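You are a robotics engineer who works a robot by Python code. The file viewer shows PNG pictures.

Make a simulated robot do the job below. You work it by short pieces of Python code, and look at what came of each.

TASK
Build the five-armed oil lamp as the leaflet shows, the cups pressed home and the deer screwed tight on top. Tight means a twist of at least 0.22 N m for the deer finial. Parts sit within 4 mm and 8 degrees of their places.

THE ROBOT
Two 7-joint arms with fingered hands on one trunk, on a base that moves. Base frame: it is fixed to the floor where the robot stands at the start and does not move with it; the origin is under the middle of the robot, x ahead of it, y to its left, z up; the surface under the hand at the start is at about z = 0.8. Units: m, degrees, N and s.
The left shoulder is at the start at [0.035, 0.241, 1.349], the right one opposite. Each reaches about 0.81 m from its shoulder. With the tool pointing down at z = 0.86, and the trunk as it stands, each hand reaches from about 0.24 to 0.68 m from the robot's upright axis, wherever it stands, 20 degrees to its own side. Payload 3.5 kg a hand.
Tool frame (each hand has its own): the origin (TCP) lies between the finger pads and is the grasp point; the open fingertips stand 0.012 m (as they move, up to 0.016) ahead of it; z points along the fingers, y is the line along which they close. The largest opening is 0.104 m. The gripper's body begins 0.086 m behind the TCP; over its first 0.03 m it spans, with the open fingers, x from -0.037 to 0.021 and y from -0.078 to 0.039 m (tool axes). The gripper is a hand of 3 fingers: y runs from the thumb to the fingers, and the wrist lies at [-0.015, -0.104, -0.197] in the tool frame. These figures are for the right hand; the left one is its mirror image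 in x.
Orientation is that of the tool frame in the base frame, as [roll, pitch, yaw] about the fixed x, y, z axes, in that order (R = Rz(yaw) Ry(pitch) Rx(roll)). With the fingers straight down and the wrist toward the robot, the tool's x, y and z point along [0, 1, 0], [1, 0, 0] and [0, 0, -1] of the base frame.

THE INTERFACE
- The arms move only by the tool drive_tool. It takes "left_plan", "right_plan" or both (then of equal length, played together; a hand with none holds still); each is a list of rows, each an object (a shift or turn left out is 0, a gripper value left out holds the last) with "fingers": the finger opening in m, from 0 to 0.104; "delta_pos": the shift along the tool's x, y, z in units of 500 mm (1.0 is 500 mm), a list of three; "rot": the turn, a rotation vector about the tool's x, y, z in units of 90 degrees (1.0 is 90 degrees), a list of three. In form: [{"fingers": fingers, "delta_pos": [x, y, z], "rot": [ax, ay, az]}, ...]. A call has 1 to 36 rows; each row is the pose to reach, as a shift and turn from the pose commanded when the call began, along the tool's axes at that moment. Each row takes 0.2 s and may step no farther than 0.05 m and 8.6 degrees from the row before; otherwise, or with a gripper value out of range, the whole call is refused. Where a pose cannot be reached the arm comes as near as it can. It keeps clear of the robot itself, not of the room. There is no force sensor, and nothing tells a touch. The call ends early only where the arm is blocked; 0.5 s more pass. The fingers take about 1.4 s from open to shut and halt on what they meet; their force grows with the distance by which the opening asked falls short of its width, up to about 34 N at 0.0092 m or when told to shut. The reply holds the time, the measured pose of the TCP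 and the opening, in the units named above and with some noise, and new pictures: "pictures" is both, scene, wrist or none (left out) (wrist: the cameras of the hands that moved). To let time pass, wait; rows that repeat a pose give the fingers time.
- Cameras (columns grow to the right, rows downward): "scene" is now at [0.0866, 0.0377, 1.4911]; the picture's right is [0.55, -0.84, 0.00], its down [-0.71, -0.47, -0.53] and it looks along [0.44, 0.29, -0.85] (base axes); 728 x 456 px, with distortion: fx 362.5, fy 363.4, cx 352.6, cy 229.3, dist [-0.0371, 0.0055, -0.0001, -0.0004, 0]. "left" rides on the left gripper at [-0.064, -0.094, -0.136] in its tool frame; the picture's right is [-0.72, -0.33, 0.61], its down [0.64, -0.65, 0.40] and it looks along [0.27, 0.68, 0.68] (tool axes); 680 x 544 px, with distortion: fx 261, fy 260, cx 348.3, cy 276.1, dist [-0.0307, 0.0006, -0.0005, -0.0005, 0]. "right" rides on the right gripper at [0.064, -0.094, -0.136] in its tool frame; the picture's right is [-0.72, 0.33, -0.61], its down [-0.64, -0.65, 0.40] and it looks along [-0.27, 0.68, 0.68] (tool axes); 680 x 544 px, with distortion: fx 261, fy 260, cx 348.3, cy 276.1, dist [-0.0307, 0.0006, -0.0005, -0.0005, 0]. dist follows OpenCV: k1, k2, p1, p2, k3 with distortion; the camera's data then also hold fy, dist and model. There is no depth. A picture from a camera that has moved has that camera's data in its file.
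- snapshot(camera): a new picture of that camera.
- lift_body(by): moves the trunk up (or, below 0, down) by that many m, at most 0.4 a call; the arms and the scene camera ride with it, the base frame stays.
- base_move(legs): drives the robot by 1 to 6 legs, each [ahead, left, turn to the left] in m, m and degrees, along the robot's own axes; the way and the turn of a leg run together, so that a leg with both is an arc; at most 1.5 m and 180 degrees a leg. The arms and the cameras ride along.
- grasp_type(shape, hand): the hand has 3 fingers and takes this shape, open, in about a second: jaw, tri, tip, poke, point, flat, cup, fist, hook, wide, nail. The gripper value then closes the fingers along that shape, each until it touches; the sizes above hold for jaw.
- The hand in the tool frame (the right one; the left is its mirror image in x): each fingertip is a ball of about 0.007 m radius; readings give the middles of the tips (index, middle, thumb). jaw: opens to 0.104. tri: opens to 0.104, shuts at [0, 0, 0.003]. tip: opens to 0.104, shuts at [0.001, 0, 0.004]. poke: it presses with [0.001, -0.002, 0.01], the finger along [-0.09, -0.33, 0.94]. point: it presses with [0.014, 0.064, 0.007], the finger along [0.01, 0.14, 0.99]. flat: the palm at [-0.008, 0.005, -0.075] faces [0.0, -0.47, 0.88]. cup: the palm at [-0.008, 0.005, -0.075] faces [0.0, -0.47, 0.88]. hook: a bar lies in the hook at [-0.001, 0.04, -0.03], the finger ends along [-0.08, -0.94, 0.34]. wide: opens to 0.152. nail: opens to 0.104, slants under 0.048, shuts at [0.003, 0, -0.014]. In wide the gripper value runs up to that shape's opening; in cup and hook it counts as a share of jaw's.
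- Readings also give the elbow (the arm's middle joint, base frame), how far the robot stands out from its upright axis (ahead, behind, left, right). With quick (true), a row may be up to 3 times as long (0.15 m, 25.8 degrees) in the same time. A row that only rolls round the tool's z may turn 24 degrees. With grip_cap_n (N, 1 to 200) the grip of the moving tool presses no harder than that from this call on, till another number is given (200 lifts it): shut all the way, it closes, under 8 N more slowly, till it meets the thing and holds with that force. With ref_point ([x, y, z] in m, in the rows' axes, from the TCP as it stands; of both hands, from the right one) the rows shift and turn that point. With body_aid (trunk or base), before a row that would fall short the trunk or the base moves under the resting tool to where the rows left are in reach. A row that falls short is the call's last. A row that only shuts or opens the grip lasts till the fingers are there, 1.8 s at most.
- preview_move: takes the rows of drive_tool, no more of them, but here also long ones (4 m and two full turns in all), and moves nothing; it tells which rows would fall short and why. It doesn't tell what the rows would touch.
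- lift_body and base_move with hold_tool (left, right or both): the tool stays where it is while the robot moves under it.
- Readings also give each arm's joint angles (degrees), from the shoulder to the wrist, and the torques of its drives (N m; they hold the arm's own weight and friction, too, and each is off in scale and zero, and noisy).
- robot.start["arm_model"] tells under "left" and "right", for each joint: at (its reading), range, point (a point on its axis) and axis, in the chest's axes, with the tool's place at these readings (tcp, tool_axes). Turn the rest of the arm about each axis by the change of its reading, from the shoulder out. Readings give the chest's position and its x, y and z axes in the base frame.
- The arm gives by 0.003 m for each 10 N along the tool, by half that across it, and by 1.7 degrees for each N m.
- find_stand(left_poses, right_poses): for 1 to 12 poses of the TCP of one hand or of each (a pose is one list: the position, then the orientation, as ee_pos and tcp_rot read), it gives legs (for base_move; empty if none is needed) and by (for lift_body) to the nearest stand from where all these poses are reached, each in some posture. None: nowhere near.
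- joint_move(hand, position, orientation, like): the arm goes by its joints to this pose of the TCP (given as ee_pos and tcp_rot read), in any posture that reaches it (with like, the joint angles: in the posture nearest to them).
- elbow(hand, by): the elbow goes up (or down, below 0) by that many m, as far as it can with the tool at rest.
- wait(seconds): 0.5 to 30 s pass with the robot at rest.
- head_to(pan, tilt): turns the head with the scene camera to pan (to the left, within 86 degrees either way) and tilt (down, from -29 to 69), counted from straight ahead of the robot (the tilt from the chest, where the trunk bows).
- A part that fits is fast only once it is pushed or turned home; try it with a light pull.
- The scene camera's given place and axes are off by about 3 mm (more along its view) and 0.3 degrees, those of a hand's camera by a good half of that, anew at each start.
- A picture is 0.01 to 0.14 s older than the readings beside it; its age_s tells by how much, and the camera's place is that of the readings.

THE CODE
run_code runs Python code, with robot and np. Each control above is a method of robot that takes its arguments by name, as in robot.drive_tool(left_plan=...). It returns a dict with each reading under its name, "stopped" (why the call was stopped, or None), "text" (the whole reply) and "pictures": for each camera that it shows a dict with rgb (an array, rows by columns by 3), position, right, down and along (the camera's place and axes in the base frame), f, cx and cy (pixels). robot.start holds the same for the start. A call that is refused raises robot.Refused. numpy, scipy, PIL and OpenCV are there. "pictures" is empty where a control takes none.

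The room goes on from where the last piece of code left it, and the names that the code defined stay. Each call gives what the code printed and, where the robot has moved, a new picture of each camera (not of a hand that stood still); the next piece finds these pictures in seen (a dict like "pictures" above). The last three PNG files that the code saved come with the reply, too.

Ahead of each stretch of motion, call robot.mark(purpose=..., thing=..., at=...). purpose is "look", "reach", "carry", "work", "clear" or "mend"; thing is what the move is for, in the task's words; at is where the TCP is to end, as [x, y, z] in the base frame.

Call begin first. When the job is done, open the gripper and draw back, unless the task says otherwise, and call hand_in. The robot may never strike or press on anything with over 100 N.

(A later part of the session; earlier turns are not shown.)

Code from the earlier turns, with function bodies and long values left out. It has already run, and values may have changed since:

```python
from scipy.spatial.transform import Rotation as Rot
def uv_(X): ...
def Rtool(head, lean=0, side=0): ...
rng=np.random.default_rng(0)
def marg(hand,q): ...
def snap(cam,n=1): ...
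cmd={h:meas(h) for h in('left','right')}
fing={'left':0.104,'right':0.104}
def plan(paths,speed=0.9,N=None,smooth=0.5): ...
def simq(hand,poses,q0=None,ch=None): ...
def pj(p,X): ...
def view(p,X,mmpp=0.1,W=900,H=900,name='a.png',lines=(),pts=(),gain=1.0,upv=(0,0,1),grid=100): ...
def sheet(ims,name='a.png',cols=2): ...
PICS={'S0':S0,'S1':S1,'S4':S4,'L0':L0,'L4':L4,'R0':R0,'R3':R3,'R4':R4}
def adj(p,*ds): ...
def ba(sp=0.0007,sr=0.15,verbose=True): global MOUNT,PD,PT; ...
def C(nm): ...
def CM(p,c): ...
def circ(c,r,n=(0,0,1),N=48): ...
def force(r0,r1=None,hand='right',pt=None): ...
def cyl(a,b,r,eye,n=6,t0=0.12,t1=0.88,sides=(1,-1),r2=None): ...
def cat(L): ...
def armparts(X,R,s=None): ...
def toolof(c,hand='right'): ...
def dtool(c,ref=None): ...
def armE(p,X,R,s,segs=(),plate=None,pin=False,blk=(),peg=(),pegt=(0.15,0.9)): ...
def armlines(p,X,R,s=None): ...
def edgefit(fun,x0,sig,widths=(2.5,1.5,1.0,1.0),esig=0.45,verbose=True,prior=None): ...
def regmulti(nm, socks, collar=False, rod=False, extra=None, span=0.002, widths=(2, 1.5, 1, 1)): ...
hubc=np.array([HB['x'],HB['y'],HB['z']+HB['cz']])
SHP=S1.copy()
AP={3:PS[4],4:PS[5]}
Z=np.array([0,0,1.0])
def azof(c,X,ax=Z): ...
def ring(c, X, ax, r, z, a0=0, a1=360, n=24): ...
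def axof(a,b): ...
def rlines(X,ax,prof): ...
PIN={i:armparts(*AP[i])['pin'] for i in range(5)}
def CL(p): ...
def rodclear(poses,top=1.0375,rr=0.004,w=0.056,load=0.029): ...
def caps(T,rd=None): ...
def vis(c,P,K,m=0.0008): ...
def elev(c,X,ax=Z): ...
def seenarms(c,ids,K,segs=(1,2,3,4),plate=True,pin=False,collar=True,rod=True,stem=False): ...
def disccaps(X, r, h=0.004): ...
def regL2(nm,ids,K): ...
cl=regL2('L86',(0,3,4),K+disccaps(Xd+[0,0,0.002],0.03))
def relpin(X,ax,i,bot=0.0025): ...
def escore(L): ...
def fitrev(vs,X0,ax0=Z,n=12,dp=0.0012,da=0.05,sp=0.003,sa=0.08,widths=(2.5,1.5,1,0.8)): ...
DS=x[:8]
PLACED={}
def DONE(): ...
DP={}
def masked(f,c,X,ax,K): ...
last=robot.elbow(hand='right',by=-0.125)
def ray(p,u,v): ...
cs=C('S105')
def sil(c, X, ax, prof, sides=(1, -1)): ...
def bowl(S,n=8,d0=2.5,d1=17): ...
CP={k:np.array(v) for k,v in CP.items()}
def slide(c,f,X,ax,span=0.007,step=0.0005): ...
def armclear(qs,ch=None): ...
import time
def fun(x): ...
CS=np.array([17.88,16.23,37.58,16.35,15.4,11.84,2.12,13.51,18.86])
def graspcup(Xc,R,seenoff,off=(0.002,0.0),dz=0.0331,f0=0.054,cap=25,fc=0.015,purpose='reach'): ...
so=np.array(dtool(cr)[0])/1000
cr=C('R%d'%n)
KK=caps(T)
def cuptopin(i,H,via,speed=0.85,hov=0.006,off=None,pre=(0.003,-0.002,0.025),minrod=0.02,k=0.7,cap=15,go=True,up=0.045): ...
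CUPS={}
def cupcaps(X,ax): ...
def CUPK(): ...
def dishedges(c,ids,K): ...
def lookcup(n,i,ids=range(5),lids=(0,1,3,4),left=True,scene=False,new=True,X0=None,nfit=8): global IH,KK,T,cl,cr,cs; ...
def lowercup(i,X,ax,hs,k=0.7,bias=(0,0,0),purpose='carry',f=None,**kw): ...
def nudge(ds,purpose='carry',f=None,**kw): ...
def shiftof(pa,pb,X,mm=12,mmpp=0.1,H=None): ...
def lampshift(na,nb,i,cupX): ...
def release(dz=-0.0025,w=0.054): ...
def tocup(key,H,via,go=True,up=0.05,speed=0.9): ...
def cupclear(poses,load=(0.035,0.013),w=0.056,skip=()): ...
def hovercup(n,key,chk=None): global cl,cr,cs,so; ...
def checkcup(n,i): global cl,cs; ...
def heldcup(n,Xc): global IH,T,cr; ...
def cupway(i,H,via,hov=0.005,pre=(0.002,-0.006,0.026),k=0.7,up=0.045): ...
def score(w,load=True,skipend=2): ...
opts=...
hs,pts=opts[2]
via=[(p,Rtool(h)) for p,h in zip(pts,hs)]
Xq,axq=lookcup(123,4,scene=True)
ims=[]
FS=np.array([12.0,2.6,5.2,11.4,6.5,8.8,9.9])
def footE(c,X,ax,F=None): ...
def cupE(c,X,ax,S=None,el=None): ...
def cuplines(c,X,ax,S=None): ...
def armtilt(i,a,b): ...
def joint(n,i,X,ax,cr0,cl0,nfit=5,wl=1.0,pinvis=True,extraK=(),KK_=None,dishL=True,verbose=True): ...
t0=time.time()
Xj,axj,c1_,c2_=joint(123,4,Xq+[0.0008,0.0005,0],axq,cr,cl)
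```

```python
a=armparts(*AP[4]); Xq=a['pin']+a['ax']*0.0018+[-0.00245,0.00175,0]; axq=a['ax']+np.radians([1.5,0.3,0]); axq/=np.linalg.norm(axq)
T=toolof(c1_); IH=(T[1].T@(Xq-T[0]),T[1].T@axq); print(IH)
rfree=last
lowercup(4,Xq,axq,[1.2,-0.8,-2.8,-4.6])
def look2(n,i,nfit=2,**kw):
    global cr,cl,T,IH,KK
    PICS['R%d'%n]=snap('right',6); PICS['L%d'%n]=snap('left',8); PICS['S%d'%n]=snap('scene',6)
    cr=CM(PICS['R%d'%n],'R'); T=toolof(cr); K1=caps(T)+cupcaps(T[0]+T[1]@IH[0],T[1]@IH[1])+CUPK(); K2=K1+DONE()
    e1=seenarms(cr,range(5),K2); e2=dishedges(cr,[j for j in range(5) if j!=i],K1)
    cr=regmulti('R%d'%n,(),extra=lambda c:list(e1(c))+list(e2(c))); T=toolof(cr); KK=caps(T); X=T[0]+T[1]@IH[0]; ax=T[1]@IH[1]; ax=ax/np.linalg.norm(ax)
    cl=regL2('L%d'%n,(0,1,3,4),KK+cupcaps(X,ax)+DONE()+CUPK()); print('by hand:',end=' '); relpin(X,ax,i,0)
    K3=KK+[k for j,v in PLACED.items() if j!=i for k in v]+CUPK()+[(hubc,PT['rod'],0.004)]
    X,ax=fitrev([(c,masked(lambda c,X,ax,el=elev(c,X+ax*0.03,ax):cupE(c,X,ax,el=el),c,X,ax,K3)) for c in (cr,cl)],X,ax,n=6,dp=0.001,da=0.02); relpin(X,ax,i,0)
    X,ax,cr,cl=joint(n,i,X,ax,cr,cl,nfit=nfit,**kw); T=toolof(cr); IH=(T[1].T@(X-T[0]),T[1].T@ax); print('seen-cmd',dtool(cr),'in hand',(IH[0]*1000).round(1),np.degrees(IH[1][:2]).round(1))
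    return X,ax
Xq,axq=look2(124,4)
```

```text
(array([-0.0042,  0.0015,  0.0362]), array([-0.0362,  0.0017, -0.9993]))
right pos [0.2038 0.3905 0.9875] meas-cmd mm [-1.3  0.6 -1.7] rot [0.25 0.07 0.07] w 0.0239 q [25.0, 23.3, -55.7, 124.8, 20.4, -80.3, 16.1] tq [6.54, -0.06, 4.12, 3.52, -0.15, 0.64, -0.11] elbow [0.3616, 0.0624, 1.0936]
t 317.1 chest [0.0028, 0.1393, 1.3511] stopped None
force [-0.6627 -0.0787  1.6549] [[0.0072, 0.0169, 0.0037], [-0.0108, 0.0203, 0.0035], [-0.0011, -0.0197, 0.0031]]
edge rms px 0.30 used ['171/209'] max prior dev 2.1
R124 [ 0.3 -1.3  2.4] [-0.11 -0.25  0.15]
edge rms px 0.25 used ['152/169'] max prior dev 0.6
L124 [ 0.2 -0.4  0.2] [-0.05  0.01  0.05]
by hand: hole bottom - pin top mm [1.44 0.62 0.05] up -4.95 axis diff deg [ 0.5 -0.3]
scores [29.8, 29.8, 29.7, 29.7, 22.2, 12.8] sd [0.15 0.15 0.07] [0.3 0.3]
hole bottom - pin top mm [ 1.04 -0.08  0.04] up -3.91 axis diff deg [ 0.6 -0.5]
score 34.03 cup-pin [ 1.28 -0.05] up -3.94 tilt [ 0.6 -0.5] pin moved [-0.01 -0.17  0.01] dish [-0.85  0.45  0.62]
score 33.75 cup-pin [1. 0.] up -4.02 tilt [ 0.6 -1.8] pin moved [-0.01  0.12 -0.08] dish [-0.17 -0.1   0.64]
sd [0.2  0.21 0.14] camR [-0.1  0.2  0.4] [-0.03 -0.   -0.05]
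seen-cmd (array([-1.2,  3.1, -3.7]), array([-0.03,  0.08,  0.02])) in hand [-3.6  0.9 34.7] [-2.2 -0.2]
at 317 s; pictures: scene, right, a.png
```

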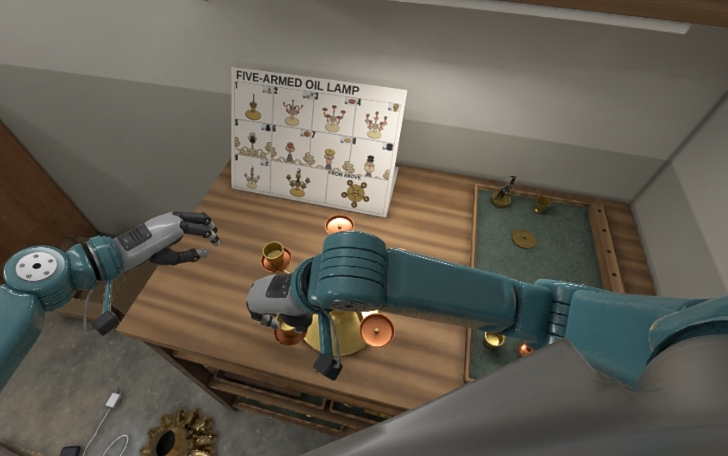

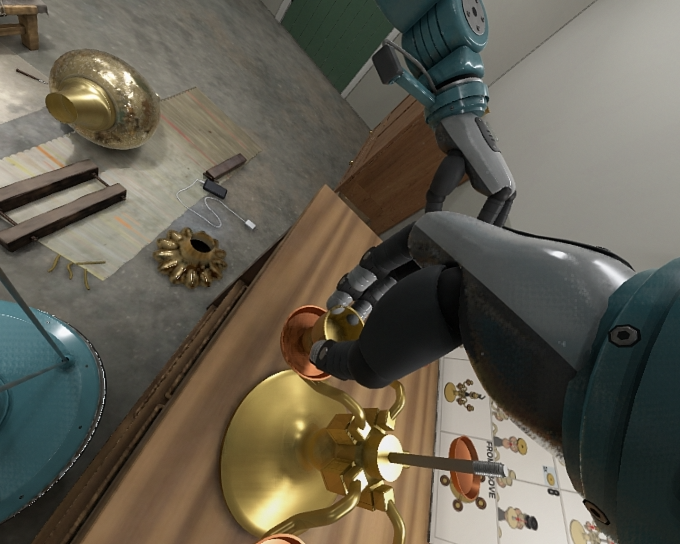

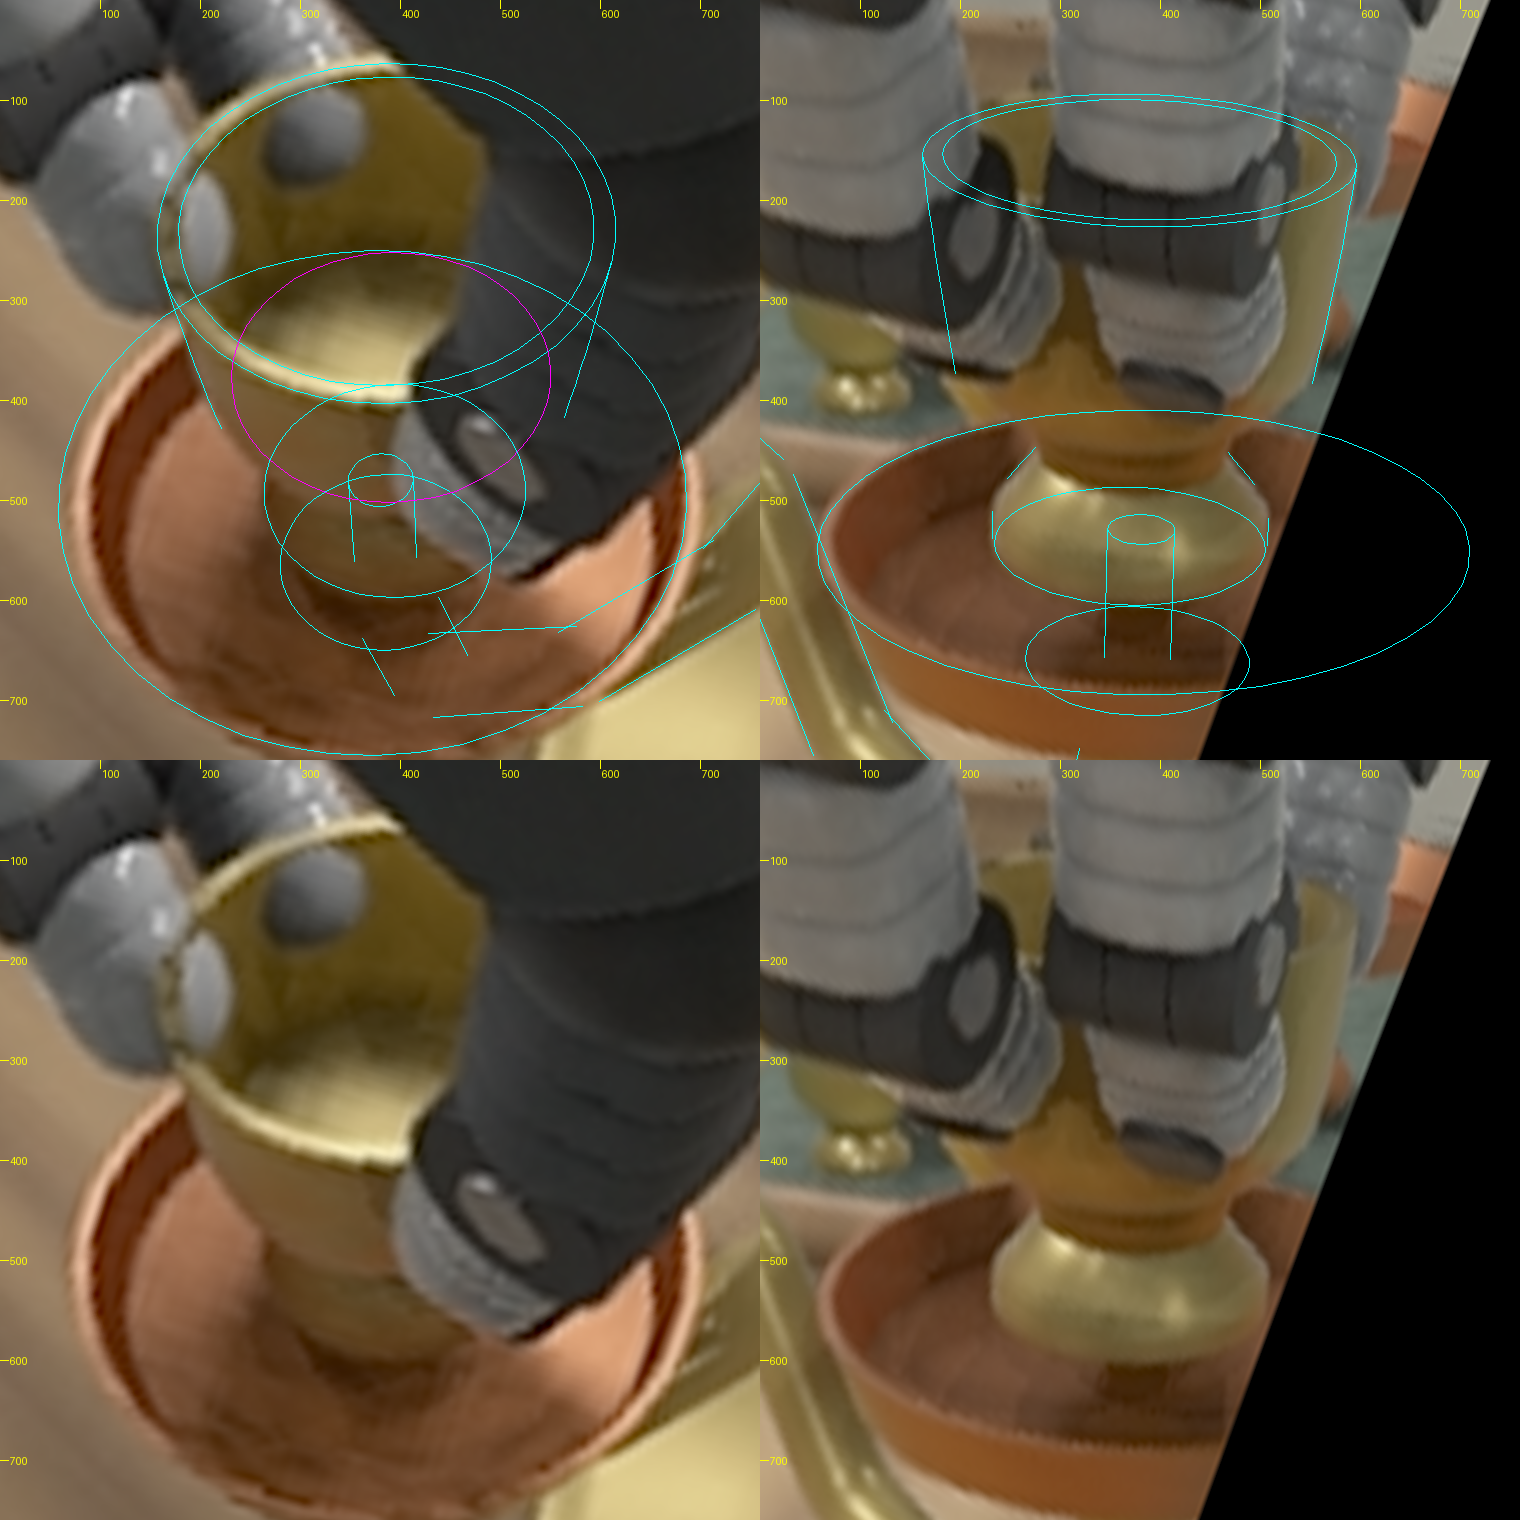

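```python
r1=last
Xq=Xq+[-0.0002,0,0]
lowercup(4,Xq,axq,[-4.3,-6.5,-9.0])
print(force(r1)[0],force(rfree)[0])
def quick(n,i):
    global cr,cl,T,IH,KK
    PICS['R%d'%n]=snap('right',6); PICS['L%d'%n]=snap('left',8); PICS['S%d'%n]=snap('scene',6)
    cr=CM(PICS['R%d'%n],'R'); T=toolof(cr); K1=caps(T)+cupcaps(T[0]+T[1]@IH[0],T[1]@IH[1])+CUPK(); K2=K1+DONE()
    oth=[j for j in range(5) if j!=i]; e1=seenarms(cr,range(5),K2); e2=dishedges(cr,oth,K1)
    cr=regmulti('R%d'%n,(),extra=lambda c:list(e1(c))+list(e2(c))); T=toolof(cr); KK=caps(T); X=T[0]+T[1]@IH[0]; ax=T[1]@IH[1]; ax=ax/np.linalg.norm(ax)
    cl=regL2('L%d'%n,[j for j in (0,1,3,4) if j!=i],KK+cupcaps(X,ax)+DONE()+CUPK()); print('by hand:',end=' '); relpin(X,ax,i,0)
    K3=KK+[k for j,v in PLACED.items() if j!=i for k in v]+CUPK()+[(hubc,PT['rod'],0.004)]
    X,ax=fitrev([(c,masked(lambda c,X,ax,el=elev(c,X+ax*0.03,ax):cupE(c,X,ax,el=el),c,X,ax,K3)) for c in (cr,cl)],X,ax,n=8,dp=0.001,da=0.02); relpin(X,ax,i,0)
    IH=(T[1].T@(X-T[0]),T[1].T@ax); print('seen-cmd',dtool(cr),'in hand',(IH[0]*1000).round(1),np.degrees(IH[1][:2]).round(1)); at=PIN[i]+[0,0,0.012]
    sheet([view(c,at,0.1,660,660,None,gain=1.4,lines=armlines(c,*AP[i])+cuplines(c,X,ax)+rlines(*DP[i],[(DS[3],DS[4])]))['im'] for c in (cr,cl)]+[view(c,at,0.1,660,660,None,gain=1.4)['im'] for c in (cr,cl)],'a.png',2)
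    return X,ax
Xq,axq=quick(125,4)
```

```text
right pos [0.2023 0.3905 0.9825] meas-cmd mm [-1.7  0.3 -1.6] rot [0.22 0.3  0.05] w 0.0239 q [24.8, 22.9, -56.3, 123.9, 19.7, -80.1, 16.1] tq [6.7, 0.27, 4.13, 3.85, -0.16, 0.87, -0.09] elbow [0.3583, 0.0619, 1.0894]
t 318.0 chest [0.0029, 0.1395, 1.3511] stopped None
force [ 0.4392 -0.742  -0.4118] [[0.0072, 0.0169, 0.0037], [-0.0108, 0.0203, 0.0035], [-0.0011, -0.0197, 0.0031]]
[ 0.4392 -0.742  -0.4118] [-0.2319 -0.7945  1.2186]
edge rms px 0.29 used ['166/204'] max prior dev 1.8
R125 [-0.2 -1.2  1.2] [ 0.11 -0.21  0.1 ]
edge rms px 0.21 used ['123/133'] max prior dev 0.5
L125 [ 0.1 -0.1  0.3] [-0.02  0.02  0.05]
by hand: hole bottom - pin top mm [-0.98 -0.45 -0.04] up -8.73 axis diff deg [ 0.5 -0.2]
scores [28.7, 28.7, 28.6, 28.6, 27.9, 27.0, 26.9, 24.7] sd [0.14 0.15 0.07] [0.3 0.3]
hole bottom - pin top mm [-0.79  0.54 -0.03] up -9.18 axis diff deg [ 0.2 -0.9]
seen-cmd (array([-2.1,  2.5, -3.5]), array([0. , 0.4, 0.2])) in hand [-4.1  1.8 35.2] [-1.7 -0.8]
at 318 s; pictures: scene, right, a.png
```

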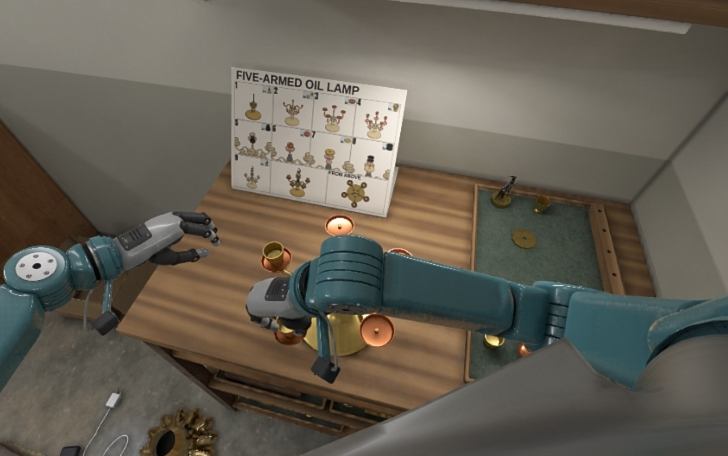

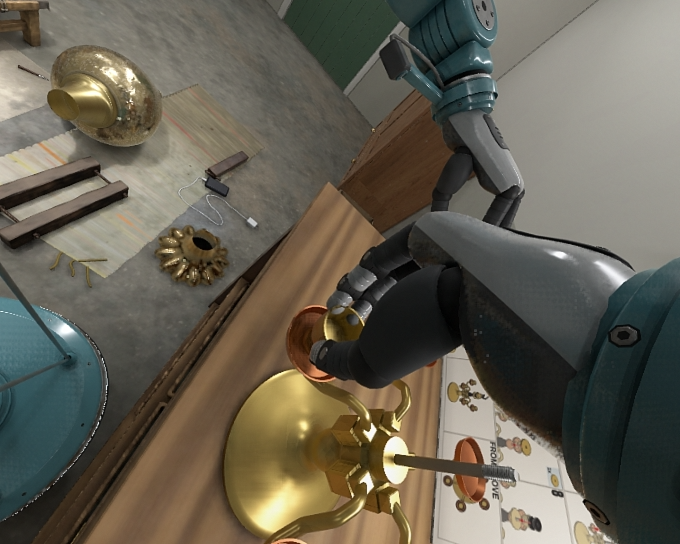

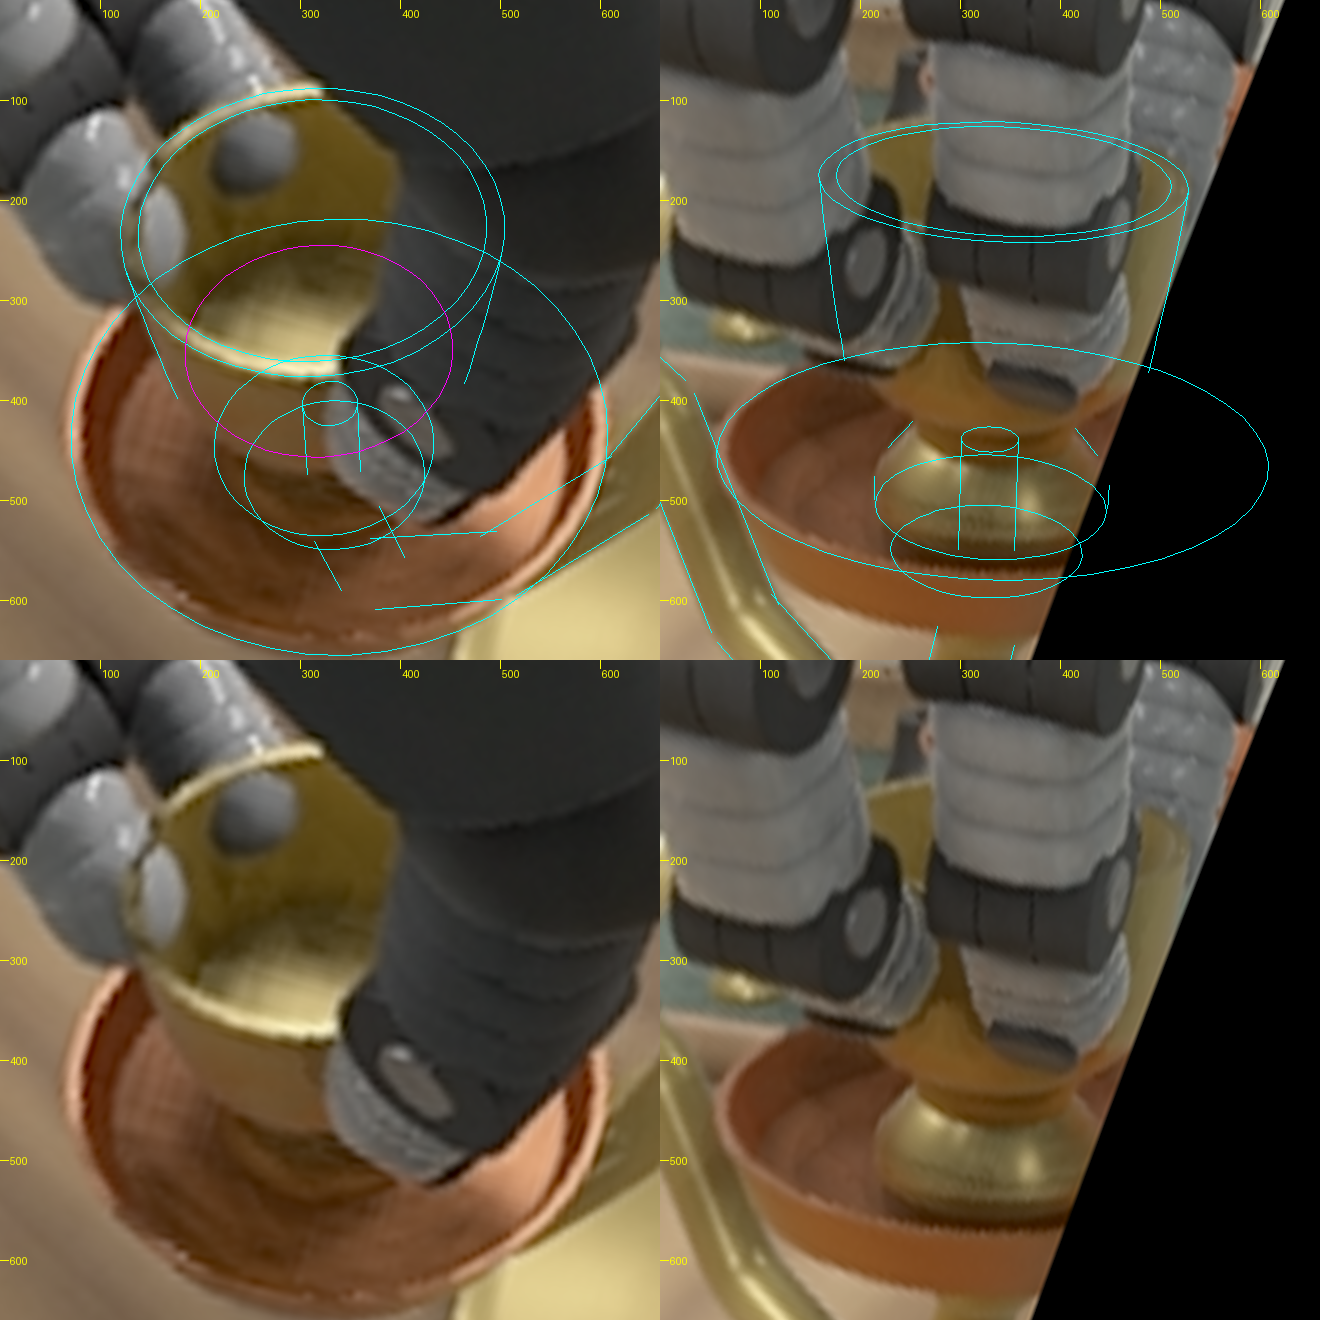

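```python
def presspull(n,i,up,lat=(0,0),depth=11.0,pull=2.2,seat=-10.8):
    global rfree
    rfree=last; d=seat-up; lx,ly=lat
    nudge([(lx*0.6,ly*0.6,d-1),(lx,ly,d-depth*0.4),(lx,ly,d-depth*0.75),(lx,ly,d-depth)],purpose='work',f=0.008,grip_cap_n=30)
    PICS['L%d'%n]=snap('left',3); PICS['R%d'%n]=snap('right',3); Fz=force(rfree)[0][2]
    return Fz
def pull(depth=11.0,pl_=2.2):
    nudge([(0,0,depth*0.35),(0,0,depth*0.75),(0,0,depth+pl_*0.5),(0,0,depth+pl_)],purpose='work')
Fz=presspull(126,4,-9.2,lat=(0.4,-0.2))
if Fz>11: pull(); Xq,axq=quick(127,4); lampshift(125,126,4,Xq); lampshift(125,127,4,Xq)
```

```text
right pos [0.2006 0.3923 0.9755] meas-cmd mm [-3.8  2.3  4. ] rot [0.54 0.28 0.27] w 0.0211 q [24.1, 23.2, -56.6, 123.1, 19.1, -78.1, 15.7] tq [3.55, 4.57, 2.77, -0.55, -0.45, -0.73, -0.26] elbow [0.3569, 0.0598, 1.091]
t 319.1 chest [0.0011, 0.1376, 1.3504] stopped None
force [-3.4061  0.1993 11.9869] vs free [-3.4061  0.1993 11.9869] [[0.0056, 0.015, 0.0025], [-0.0116, 0.0188, 0.0031], [0.001, -0.0176, 0.0029]]
right pos [0.204  0.3918 0.9822] meas-cmd mm [-0.4  1.8 -2.5] rot [0.03 0.25 0.14] w 0.0202 q [24.8, 23.1, -56.0, 124.0, 20.0, -80.0, 15.9] tq [7.44, -0.73, 4.51, 4.33, -0.27, 0.74, -0.07] elbow [0.3629, 0.0634, 1.0906]
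t 320.4 chest [0.0022, 0.139, 1.3498] stopped None
force [  2.5935   1.1936 -14.5407] vs free [-0.8526  1.3911 -2.4144] [[0.0056, 0.015, 0.0025], [-0.0112, 0.0193, 0.0044], [0.0007, -0.0184, 0.0036]]
edge rms px 0.32 used ['172/208'] max prior dev 2.2
R127 [ 0.1 -0.6  0.5] [ 0.02 -0.26  0.18]
edge rms px 0.22 used ['123/133'] max prior dev 0.5
L127 [ 0.  -0.1  0.3] [-0.02  0.01  0.04]
by hand: hole bottom - pin top mm [0.39 0.66 0.01] up -7.97 axis diff deg [ 0.3 -0.9]
scores [26.5, 26.3, 23.1, 23.1, 21.0, 19.5, 18.4, 18.0] sd [0.18 0.21 0.09] [0.3 0.4]
hole bottom - pin top mm [ 0.39 -0.7   0.02] up -7.82 axis diff deg [2.4 1.7]
seen-cmd (array([-1.3,  2.9, -2.8]), array([-0.02,  0.52,  0.04])) in hand [-3.7  0.5 35. ] [-4.4  1.2]
125 -> 126 rod (-0.8, 0.0, 0.96) hub (-0.7, -0.1, 0.98) dish front (-0.6, -1.8, 0.98) cup rim (-0.4, -6.3, 0.96) pin3 (-2.8, -8.0, 0.7) wall (-2.0, -0.4, 0.99)
125 -> 127 rod (0.1, 0.1, 0.98) hub (-0.1, -0.1, 0.98) dish front (0.6, 1.7, 0.98) cup rim (-1.6, 1.3, 0.98) pin3 (-2.5, 1.1, 0.81) wall (0.2, -0.2, 1.0)
at 320 s; pictures: scene, right, a.png
```

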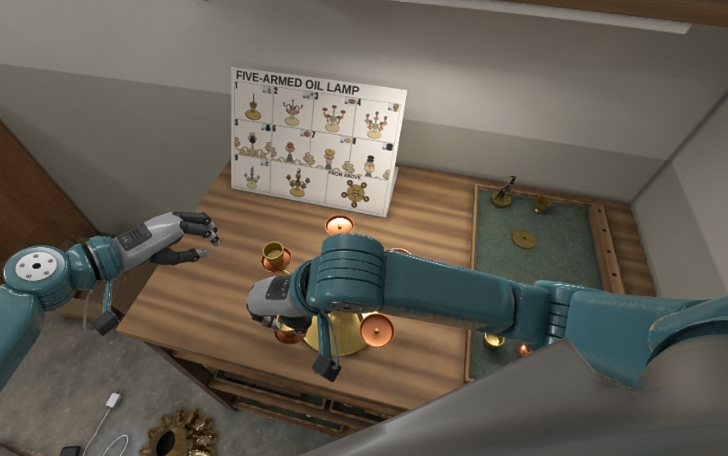

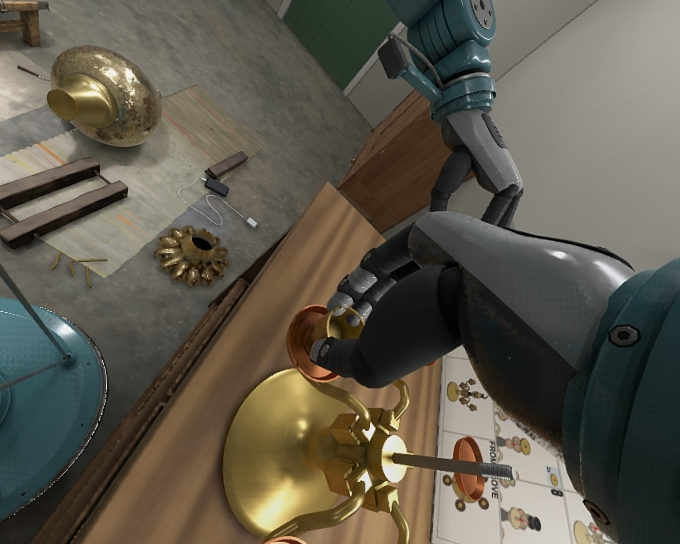

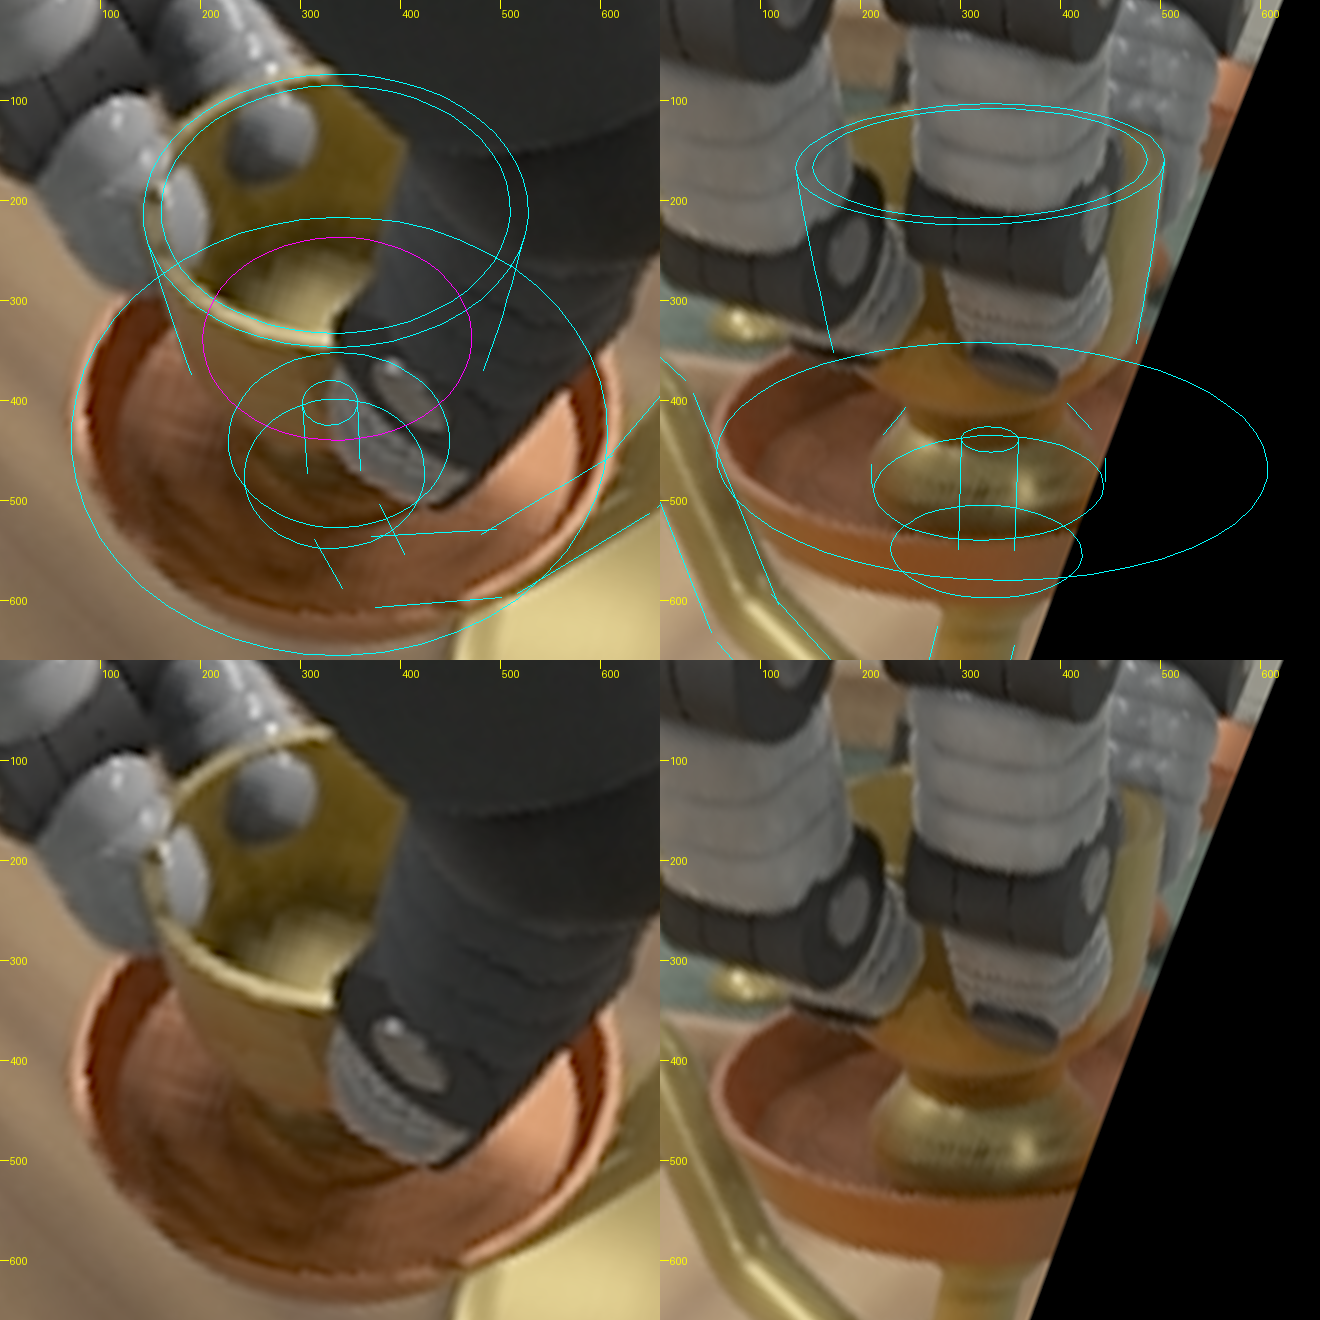

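```python
CUPS[4]=(PIN[4]-armparts(*AP[4])['ax']*0.0108,armparts(*AP[4])['ax'])
def seqscore(ws,loads):
    # ws: list of waypoint lists played one after another (virtual)
    sv=(cmd['right'],fing['right']); q0=None; out=[]
    try:
        for w,ld in zip(ws,loads):
            p=plan({'right':w},speed=0.87)['right']; qq=simq('right',p,q0); q0=qq[-1][0]; cmd['right']=p[-1][:2]
            pp=p[2:-2]
            out.append(dict(n=len(p),marg=float(round(min(marg('right',q[0]) for q in qq),1)),err=float(round(max(q[1] for q in qq),4)),q2=round(max(q[0][1] for q in qq)),v=float(round(min(uv_(q[2])[1] for q in qq),3)),rod=float(round(rodclear(p,w=0.03 if ld else 0.056,load=0.02 if ld else 0),3)),cups=float(round(cupclear(pp,w=0.03) if ld else cupclear(pp,None),3)),end=qq[-1][0].round(0).tolist()))
    finally: cmd['right'],fing['right']=sv
    return out
def wcup(key,H,via,up=0.05):
    X,R=cmd['right']; Xh=CP[key]+[0,0,0.072]; Rh=Rtool(H)
    return [(X+[0,0,up],R,0.054)]+[(np.array(a),b,0.054) for a,b in via]+[(Xh+[-0.012,0.012,0.05],Rh,0.054),(Xh,Rh,0.054)]
def wpin(key,H0,i,H,via,pre=(0.002,-0.002,0.026)):
    Xg=CP[key]+[0,0,0.035]; Xp=PIN[i]+[0,0,0.041]; Rp=Rtool(H)
    return [(Xg+[0,0,0.045],Rtool(H0))]+[(np.array(a),b) for a,b in via]+[(Xp+pre,Rp),(Xp,Rp)]
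for H0 in (45,60,75):
    v1=[((0.255,0.335,1.02),Rtool(114)),((0.355,0.285,1.005),Rtool(104)),((0.45,0.22,0.985),Rtool((100+H0)/2-5))]
    v2=[((0.48,0.17,0.96),Rtool(H0+10)),((0.41,0.235,1.008),Rtool(100)),((0.33,0.268,1.018),Rtool(128))]
    print(H0); 
    for o in seqscore([wcup('c2',H0,v1),[(CP['c2']+[0,0,0.035],Rtool(H0))],wpin('c2',H0,3,136,v2)],[0,0,1]): print(o)
```

```text
45
{'n': 16, 'marg': 10.2, 'err': 0.0, 'q2': 71, 'v': -0.314, 'rod': 0.017, 'cups': 0.025, 'end': [-37.0, 59.0, -0.0, 115.0, 14.0, -38.0, 54.0]}
{'n': 1, 'marg': 34.9, 'err': 0.0, 'q2': 54, 'v': -0.294, 'rod': 0.262, 'cups': 1.0, 'end': [-31.0, 54.0, -7.0, 108.0, 11.0, -34.0, 52.0]}
{'n': 17, 'marg': 12.4, 'err': 0.0, 'q2': 85, 'v': -0.312, 'rod': 0.068, 'cups': 0.024, 'end': [19.0, 52.0, -40.0, 130.0, 67.0, -67.0, -28.0]}
60
{'n': 15, 'marg': 10.3, 'err': 0.0, 'q2': 79, 'v': -0.315, 'rod': 0.02, 'cups': 0.025, 'end': [-38.0, 69.0, -4.0, 111.0, 21.0, -24.0, 46.0]}
{'n': 1, 'marg': 36.9, 'err': 0.0, 'q2': 65, 'v': -0.299, 'rod': 0.282, 'cups': 1.0, 'end': [-29.0, 65.0, -14.0, 104.0, 20.0, -21.0, 42.0]}
{'n': 15, 'marg': 0.0, 'err': 0.0, 'q2': 140, 'v': -0.31, 'rod': 0.068, 'cups': 0.024, 'end': [-66.0, 140.0, 24.0, 130.0, 10.0, -7.0, 64.0]}
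75
{'n': 14, 'marg': 10.3, 'err': 0.0, 'q2': 95, 'v': -0.292, 'rod': 0.019, 'cups': 0.026, 'end': [-17.0, 84.0, -35.0, 106.0, 10.0, -8.0, 59.0]}
{'n': 1, 'marg': 45.1, 'err': 0.0, 'q2': 77, 'v': -0.285, 'rod': 0.27, 'cups': 1.0, 'end': [-8.0, 77.0, -44.0, 99.0, 14.0, -6.0, 50.0]}
{'n': 13, 'marg': 12.4, 'err': 0.0, 'q2': 93, 'v': -0.29, 'rod': 0.068, 'cups': 0.024, 'end': [18.0, 52.0, -39.0, 130.0, 67.0, -67.0, -28.0]}
at 320 s; pictures: none, as the robot has not moved
```

```python
for H0,hm,pm in ((25,62,(0.47,0.25,0.995)),(32,66,(0.47,0.25,0.995)),(25,55,(0.47,0.25,0.995))):
    v1=[((0.245,0.33,1.02),Rtool(114)),((0.355,0.28,1.005),Rtool(102)),(pm,Rtool(hm))]
    v2=[((0.505,0.185,0.955),Rtool(H0+10)),((0.445,0.26,1.01),Rtool(72)),((0.35,0.275,1.018),Rtool(115))]
    print(H0); 
    for o in seqscore([wcup('c2',H0,v1),[(CP['c2']+[0,0,0.035],Rtool(H0))],wpin('c2',H0,3,136,v2)],[0,0,1]): print(o)
```

```text
25
{'n': 19, 'marg': 8.6, 'err': 0.0, 'q2': 65, 'v': -0.295, 'rod': 0.026, 'cups': 0.03, 'end': [-32.0, 50.0, -2.0, 118.0, 4.0, -56.0, 68.0]}
{'n': 1, 'marg': 33.2, 'err': 0.0, 'q2': 46, 'v': -0.276, 'rod': 0.224, 'cups': 1.0, 'end': [-28.0, 46.0, -6.0, 111.0, 0.0, -51.0, 68.0]}
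{'n': 19, 'marg': 11.4, 'err': 0.0, 'q2': 68, 'v': -0.291, 'rod': 0.055, 'cups': 0.023, 'end': [21.0, 54.0, -43.0, 130.0, 68.0, -64.0, -27.0]}
32
{'n': 18, 'marg': 8.6, 'err': 0.0, 'q2': 66, 'v': -0.303, 'rod': 0.026, 'cups': 0.03, 'end': [-34.0, 53.0, -1.0, 117.0, 7.0, -50.0, 63.0]}
{'n': 1, 'marg': 34.0, 'err': 0.0, 'q2': 49, 'v': -0.283, 'rod': 0.237, 'cups': 1.0, 'end': [-30.0, 49.0, -6.0, 110.0, 4.0, -45.0, 62.0]}
{'n': 18, 'marg': 11.4, 'err': 0.0, 'q2': 68, 'v': -0.298, 'rod': 0.055, 'cups': 0.023, 'end': [22.0, 54.0, -44.0, 130.0, 68.0, -64.0, -27.0]}
25
{'n': 19, 'marg': 8.6, 'err': 0.0, 'q2': 63, 'v': -0.295, 'rod': 0.026, 'cups': 0.03, 'end': [-32.0, 50.0, -2.0, 118.0, 4.0, -56.0, 69.0]}
{'n': 1, 'marg': 33.2, 'err': 0.0, 'q2': 47, 'v': -0.277, 'rod': 0.224, 'cups': 1.0, 'end': [-28.0, 47.0, -7.0, 111.0, 0.0, -51.0, 69.0]}
{'n': 19, 'marg': 11.4, 'err': 0.0, 'q2': 68, 'v': -0.291, 'rod': 0.055, 'cups': 0.023, 'end': [22.0, 54.0, -44.0, 130.0, 68.0, -64.0, -27.0]}
at 320 s; pictures: none, as the robot has not moved
```

```python
def hovercup(n,key,chk=None):
    global cr,cl,cs,so
    PICS['R%d'%n]=snap('right',6); PICS['L%d'%n]=snap('left',6); PICS['S%d'%n]=snap('scene',6)
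    cr=C('R%d'%n); KK=caps(toolof(cr)); so=np.array(dtool(cr)[0])/1000; X0=CP[key]; el=elev(cr,X0+[0,0,0.03])
    f=masked(lambda c,X,ax:cupE(c,X,ax,el=el),cr,X0,Z,KK); X1=slide(cr,f,X0,Z,span=0.004); X1=cr['position']+(X1-cr['position'])*(X0[2]-cr['position'][2])/(X1[2]-cr['position'][2])
    Xc,axc=fitrev([(cr,f)],X1,n=6,dp=0.0006,da=0,sp=0.0012,sa=0.003); print(Xc,(Xc-X0)*1000,dtool(cr))
    ims=[view(cr,Xc+[0,0,0.02],0.12,600,600,None,gain=1.4,lines=cuplines(cr,Xc,axc))['im']]
    if chk is not None: ims+=[im.resize((600,600)) for im in checkcup(n,chk)]
    sheet(ims,'a.png',3); return Xc
release(); THING='third brass cup'; H0=32
v1=[((0.245,0.33,1.02),Rtool(114)),((0.355,0.28,1.005),Rtool(102)),((0.47,0.25,0.995),Rtool(66))]
pl=tocup('c2',H0,v1)
Xc=hovercup(128,'c2',4)
```

```text
width 0.0526
17 rows; every row is in reach
right fingertips at the last pose, as now bent (base frame): [[0.533, 0.148, 0.874], [0.544, 0.134, 0.874], [0.478, 0.106, 0.875]]
rod clear 0.022 cups clear 0.031 end [-34.  53.  -1. 117.   7. -50.  64.] [ 0.276  -0.2975  1.1852] marg 8.582830744819375
right pos [0.5073 0.1242 0.8777] meas-cmd mm [-2.3 -1.  -2.8] rot [0.17 0.11 0.2 ] w 0.0533 q [-33.6, 51.0, -0.7, 116.9, 7.2, -49.5, 61.6] tq [0.68, 6.95, 5.02, 2.97, -0.36, 0.64, -0.12] elbow [0.3484, -0.1921, 1.176]
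t 325.7 chest [0.0032, 0.1383, 1.3506] stopped None
scores [34.7, 34.7, 34.7, 34.7, 34.7, 34.7] sd [0.26 0.1  0.39] [0.1 0.1]
[0.5094 0.1261 0.8098] [-0.1397  0.8875  1.2859] (array([-1.4,  0.5, -1.4]), array([0.07, 0.05, 0.26]))
edge rms px 0.27 used ['159/183'] max prior dev 0.5
L128 [-0.1  0.1  0.2] [0.01 0.05 0.02]
edge rms px 0.28 used ['182/201'] max prior dev 0.8
S128 [-1.2 -0.9  0.2] [-0.02  0.08  0.02]
scores [33.7, 31.4, 30.6, 30.6, 30.5, 30.3] sd [0.13 0.15 0.06] [0.2 0.2]
hole bottom - pin top mm [-0.77 -0.05 -0.03] up -10.49 axis diff deg [ 0.9 -2.2]
at 326 s; pictures: scene, right, a.png
```

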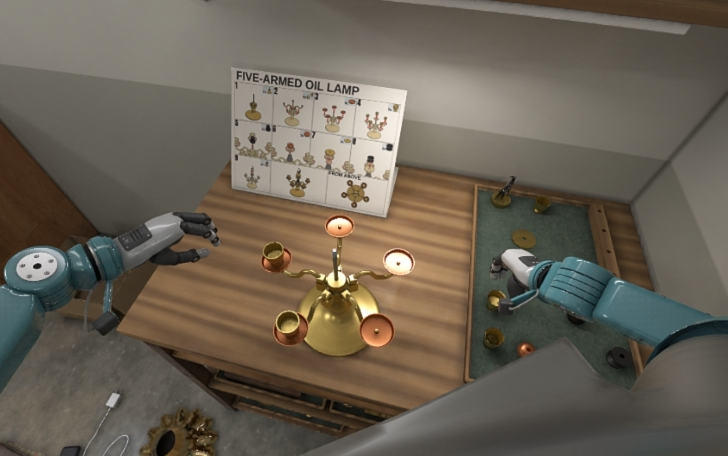

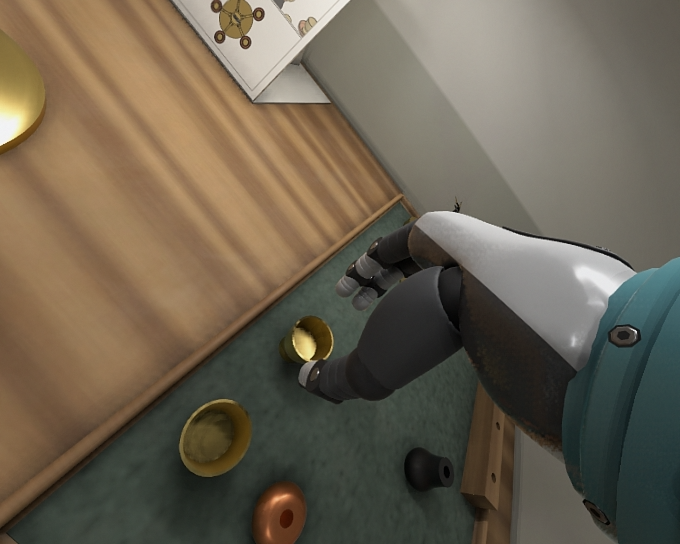

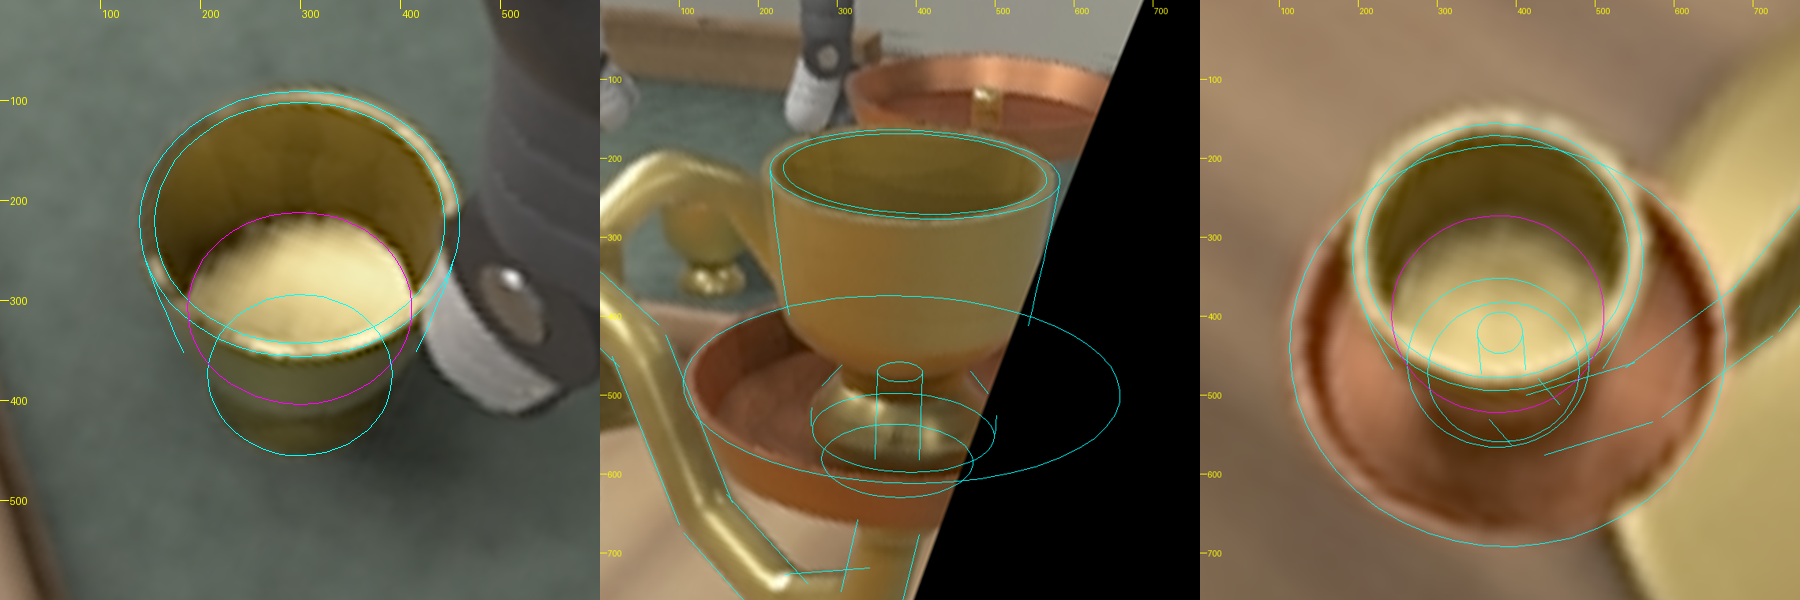

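```python
graspcup(Xc,Rtool(H0),so,off=(0.0022,0.0003),cap=20)
heldcup(129,Xc)
via=[((0.505,0.185,0.955),Rtool(H0+10)),((0.445,0.26,1.01),Rtool(72)),((0.35,0.275,1.018),Rtool(115))]
print(score(cupway(3,136,via,pre=(0.004,-0.001,0.024))))
pl=cuptopin(3,136,via,go=False,pre=(0.004,-0.001,0.024),hov=0.005); print(np.array([p[0] for p in pl['right']]).round(3))
```

```text
right pos [0.5074 0.1265 0.8418] meas-cmd mm [-2.5 -1.1 -2.5] rot [0.03 0.14 0.2 ] w 0.0255 q [-29.1, 47.5, -5.7, 109.8, 3.6, -45.5, 61.2] tq [1.26, 7.03, 4.97, 3.26, -0.26, 0.58, -0.06] elbow [0.3433, -0.1797, 1.1592]
t 328.2 chest [0.0029, 0.1377, 1.3493] stopped None
[[0.0077, 0.0167, 0.0022], [-0.011, 0.0197, 0.004], [0.0002, -0.0185, 0.0015]] [ 1.054   0.6227 -1.424 ]
(array([-1.9,  0.8, -3.6]), array([0.05, 0.12, 0.23]))
scores [22.5, 22.3, 17.7, 17.7, 17.6, 17.5, 17.4, 14.9] sd [0.55 0.27 0.76] [0.3 0.4]
[0.5077 0.1247 0.8101] [-1.6923 -1.4376  0.3437] [ 2.4025 -0.0799]
in hand [-3.  -2.2 30.6] [-1.2  1.9]
{'n': 19, 'marg': np.float64(10.5), 'q2': 68, 'v': np.float64(-0.298), 'rod': np.float64(0.056), 'cups': np.float64(0.022), 'end': array([ 18.,  56., -43., 132.,  66., -60., -28.])}
19 rows; every row is in reach
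right fingertips at the last pose, as now bent (base frame): [[0.258, 0.281, 0.989], [0.268, 0.296, 0.988], [0.289, 0.261, 0.988]]
rod clear 0.056 arm clear 0.173 end [ 18.  56. -43. 132.  66. -60. -28.] [ 0.4009 -0.206   1.1749] marg 10.502425862992595
[[0.51  0.128 0.854]
 [0.51  0.132 0.88 ]
 [0.508 0.151 0.915]
 [0.504 0.177 0.945]
 [0.493 0.2   0.966]
 [0.479 0.218 0.979]
 [0.465 0.235 0.992]
 [0.451 0.251 1.003]
 [0.437 0.26  1.01 ]
 [0.421 0.264 1.012]
 [0.406 0.266 1.013]
 [0.391 0.269 1.015]
 [0.376 0.271 1.016]
 [0.36  0.273 1.017]
 [0.342 0.274 1.018]
 [0.32  0.274 1.018]
 [0.297 0.274 1.016]
 [0.281 0.274 1.002]
 [0.276 0.274 0.993]]
at 328 s; pictures: scene, right, a.png
```

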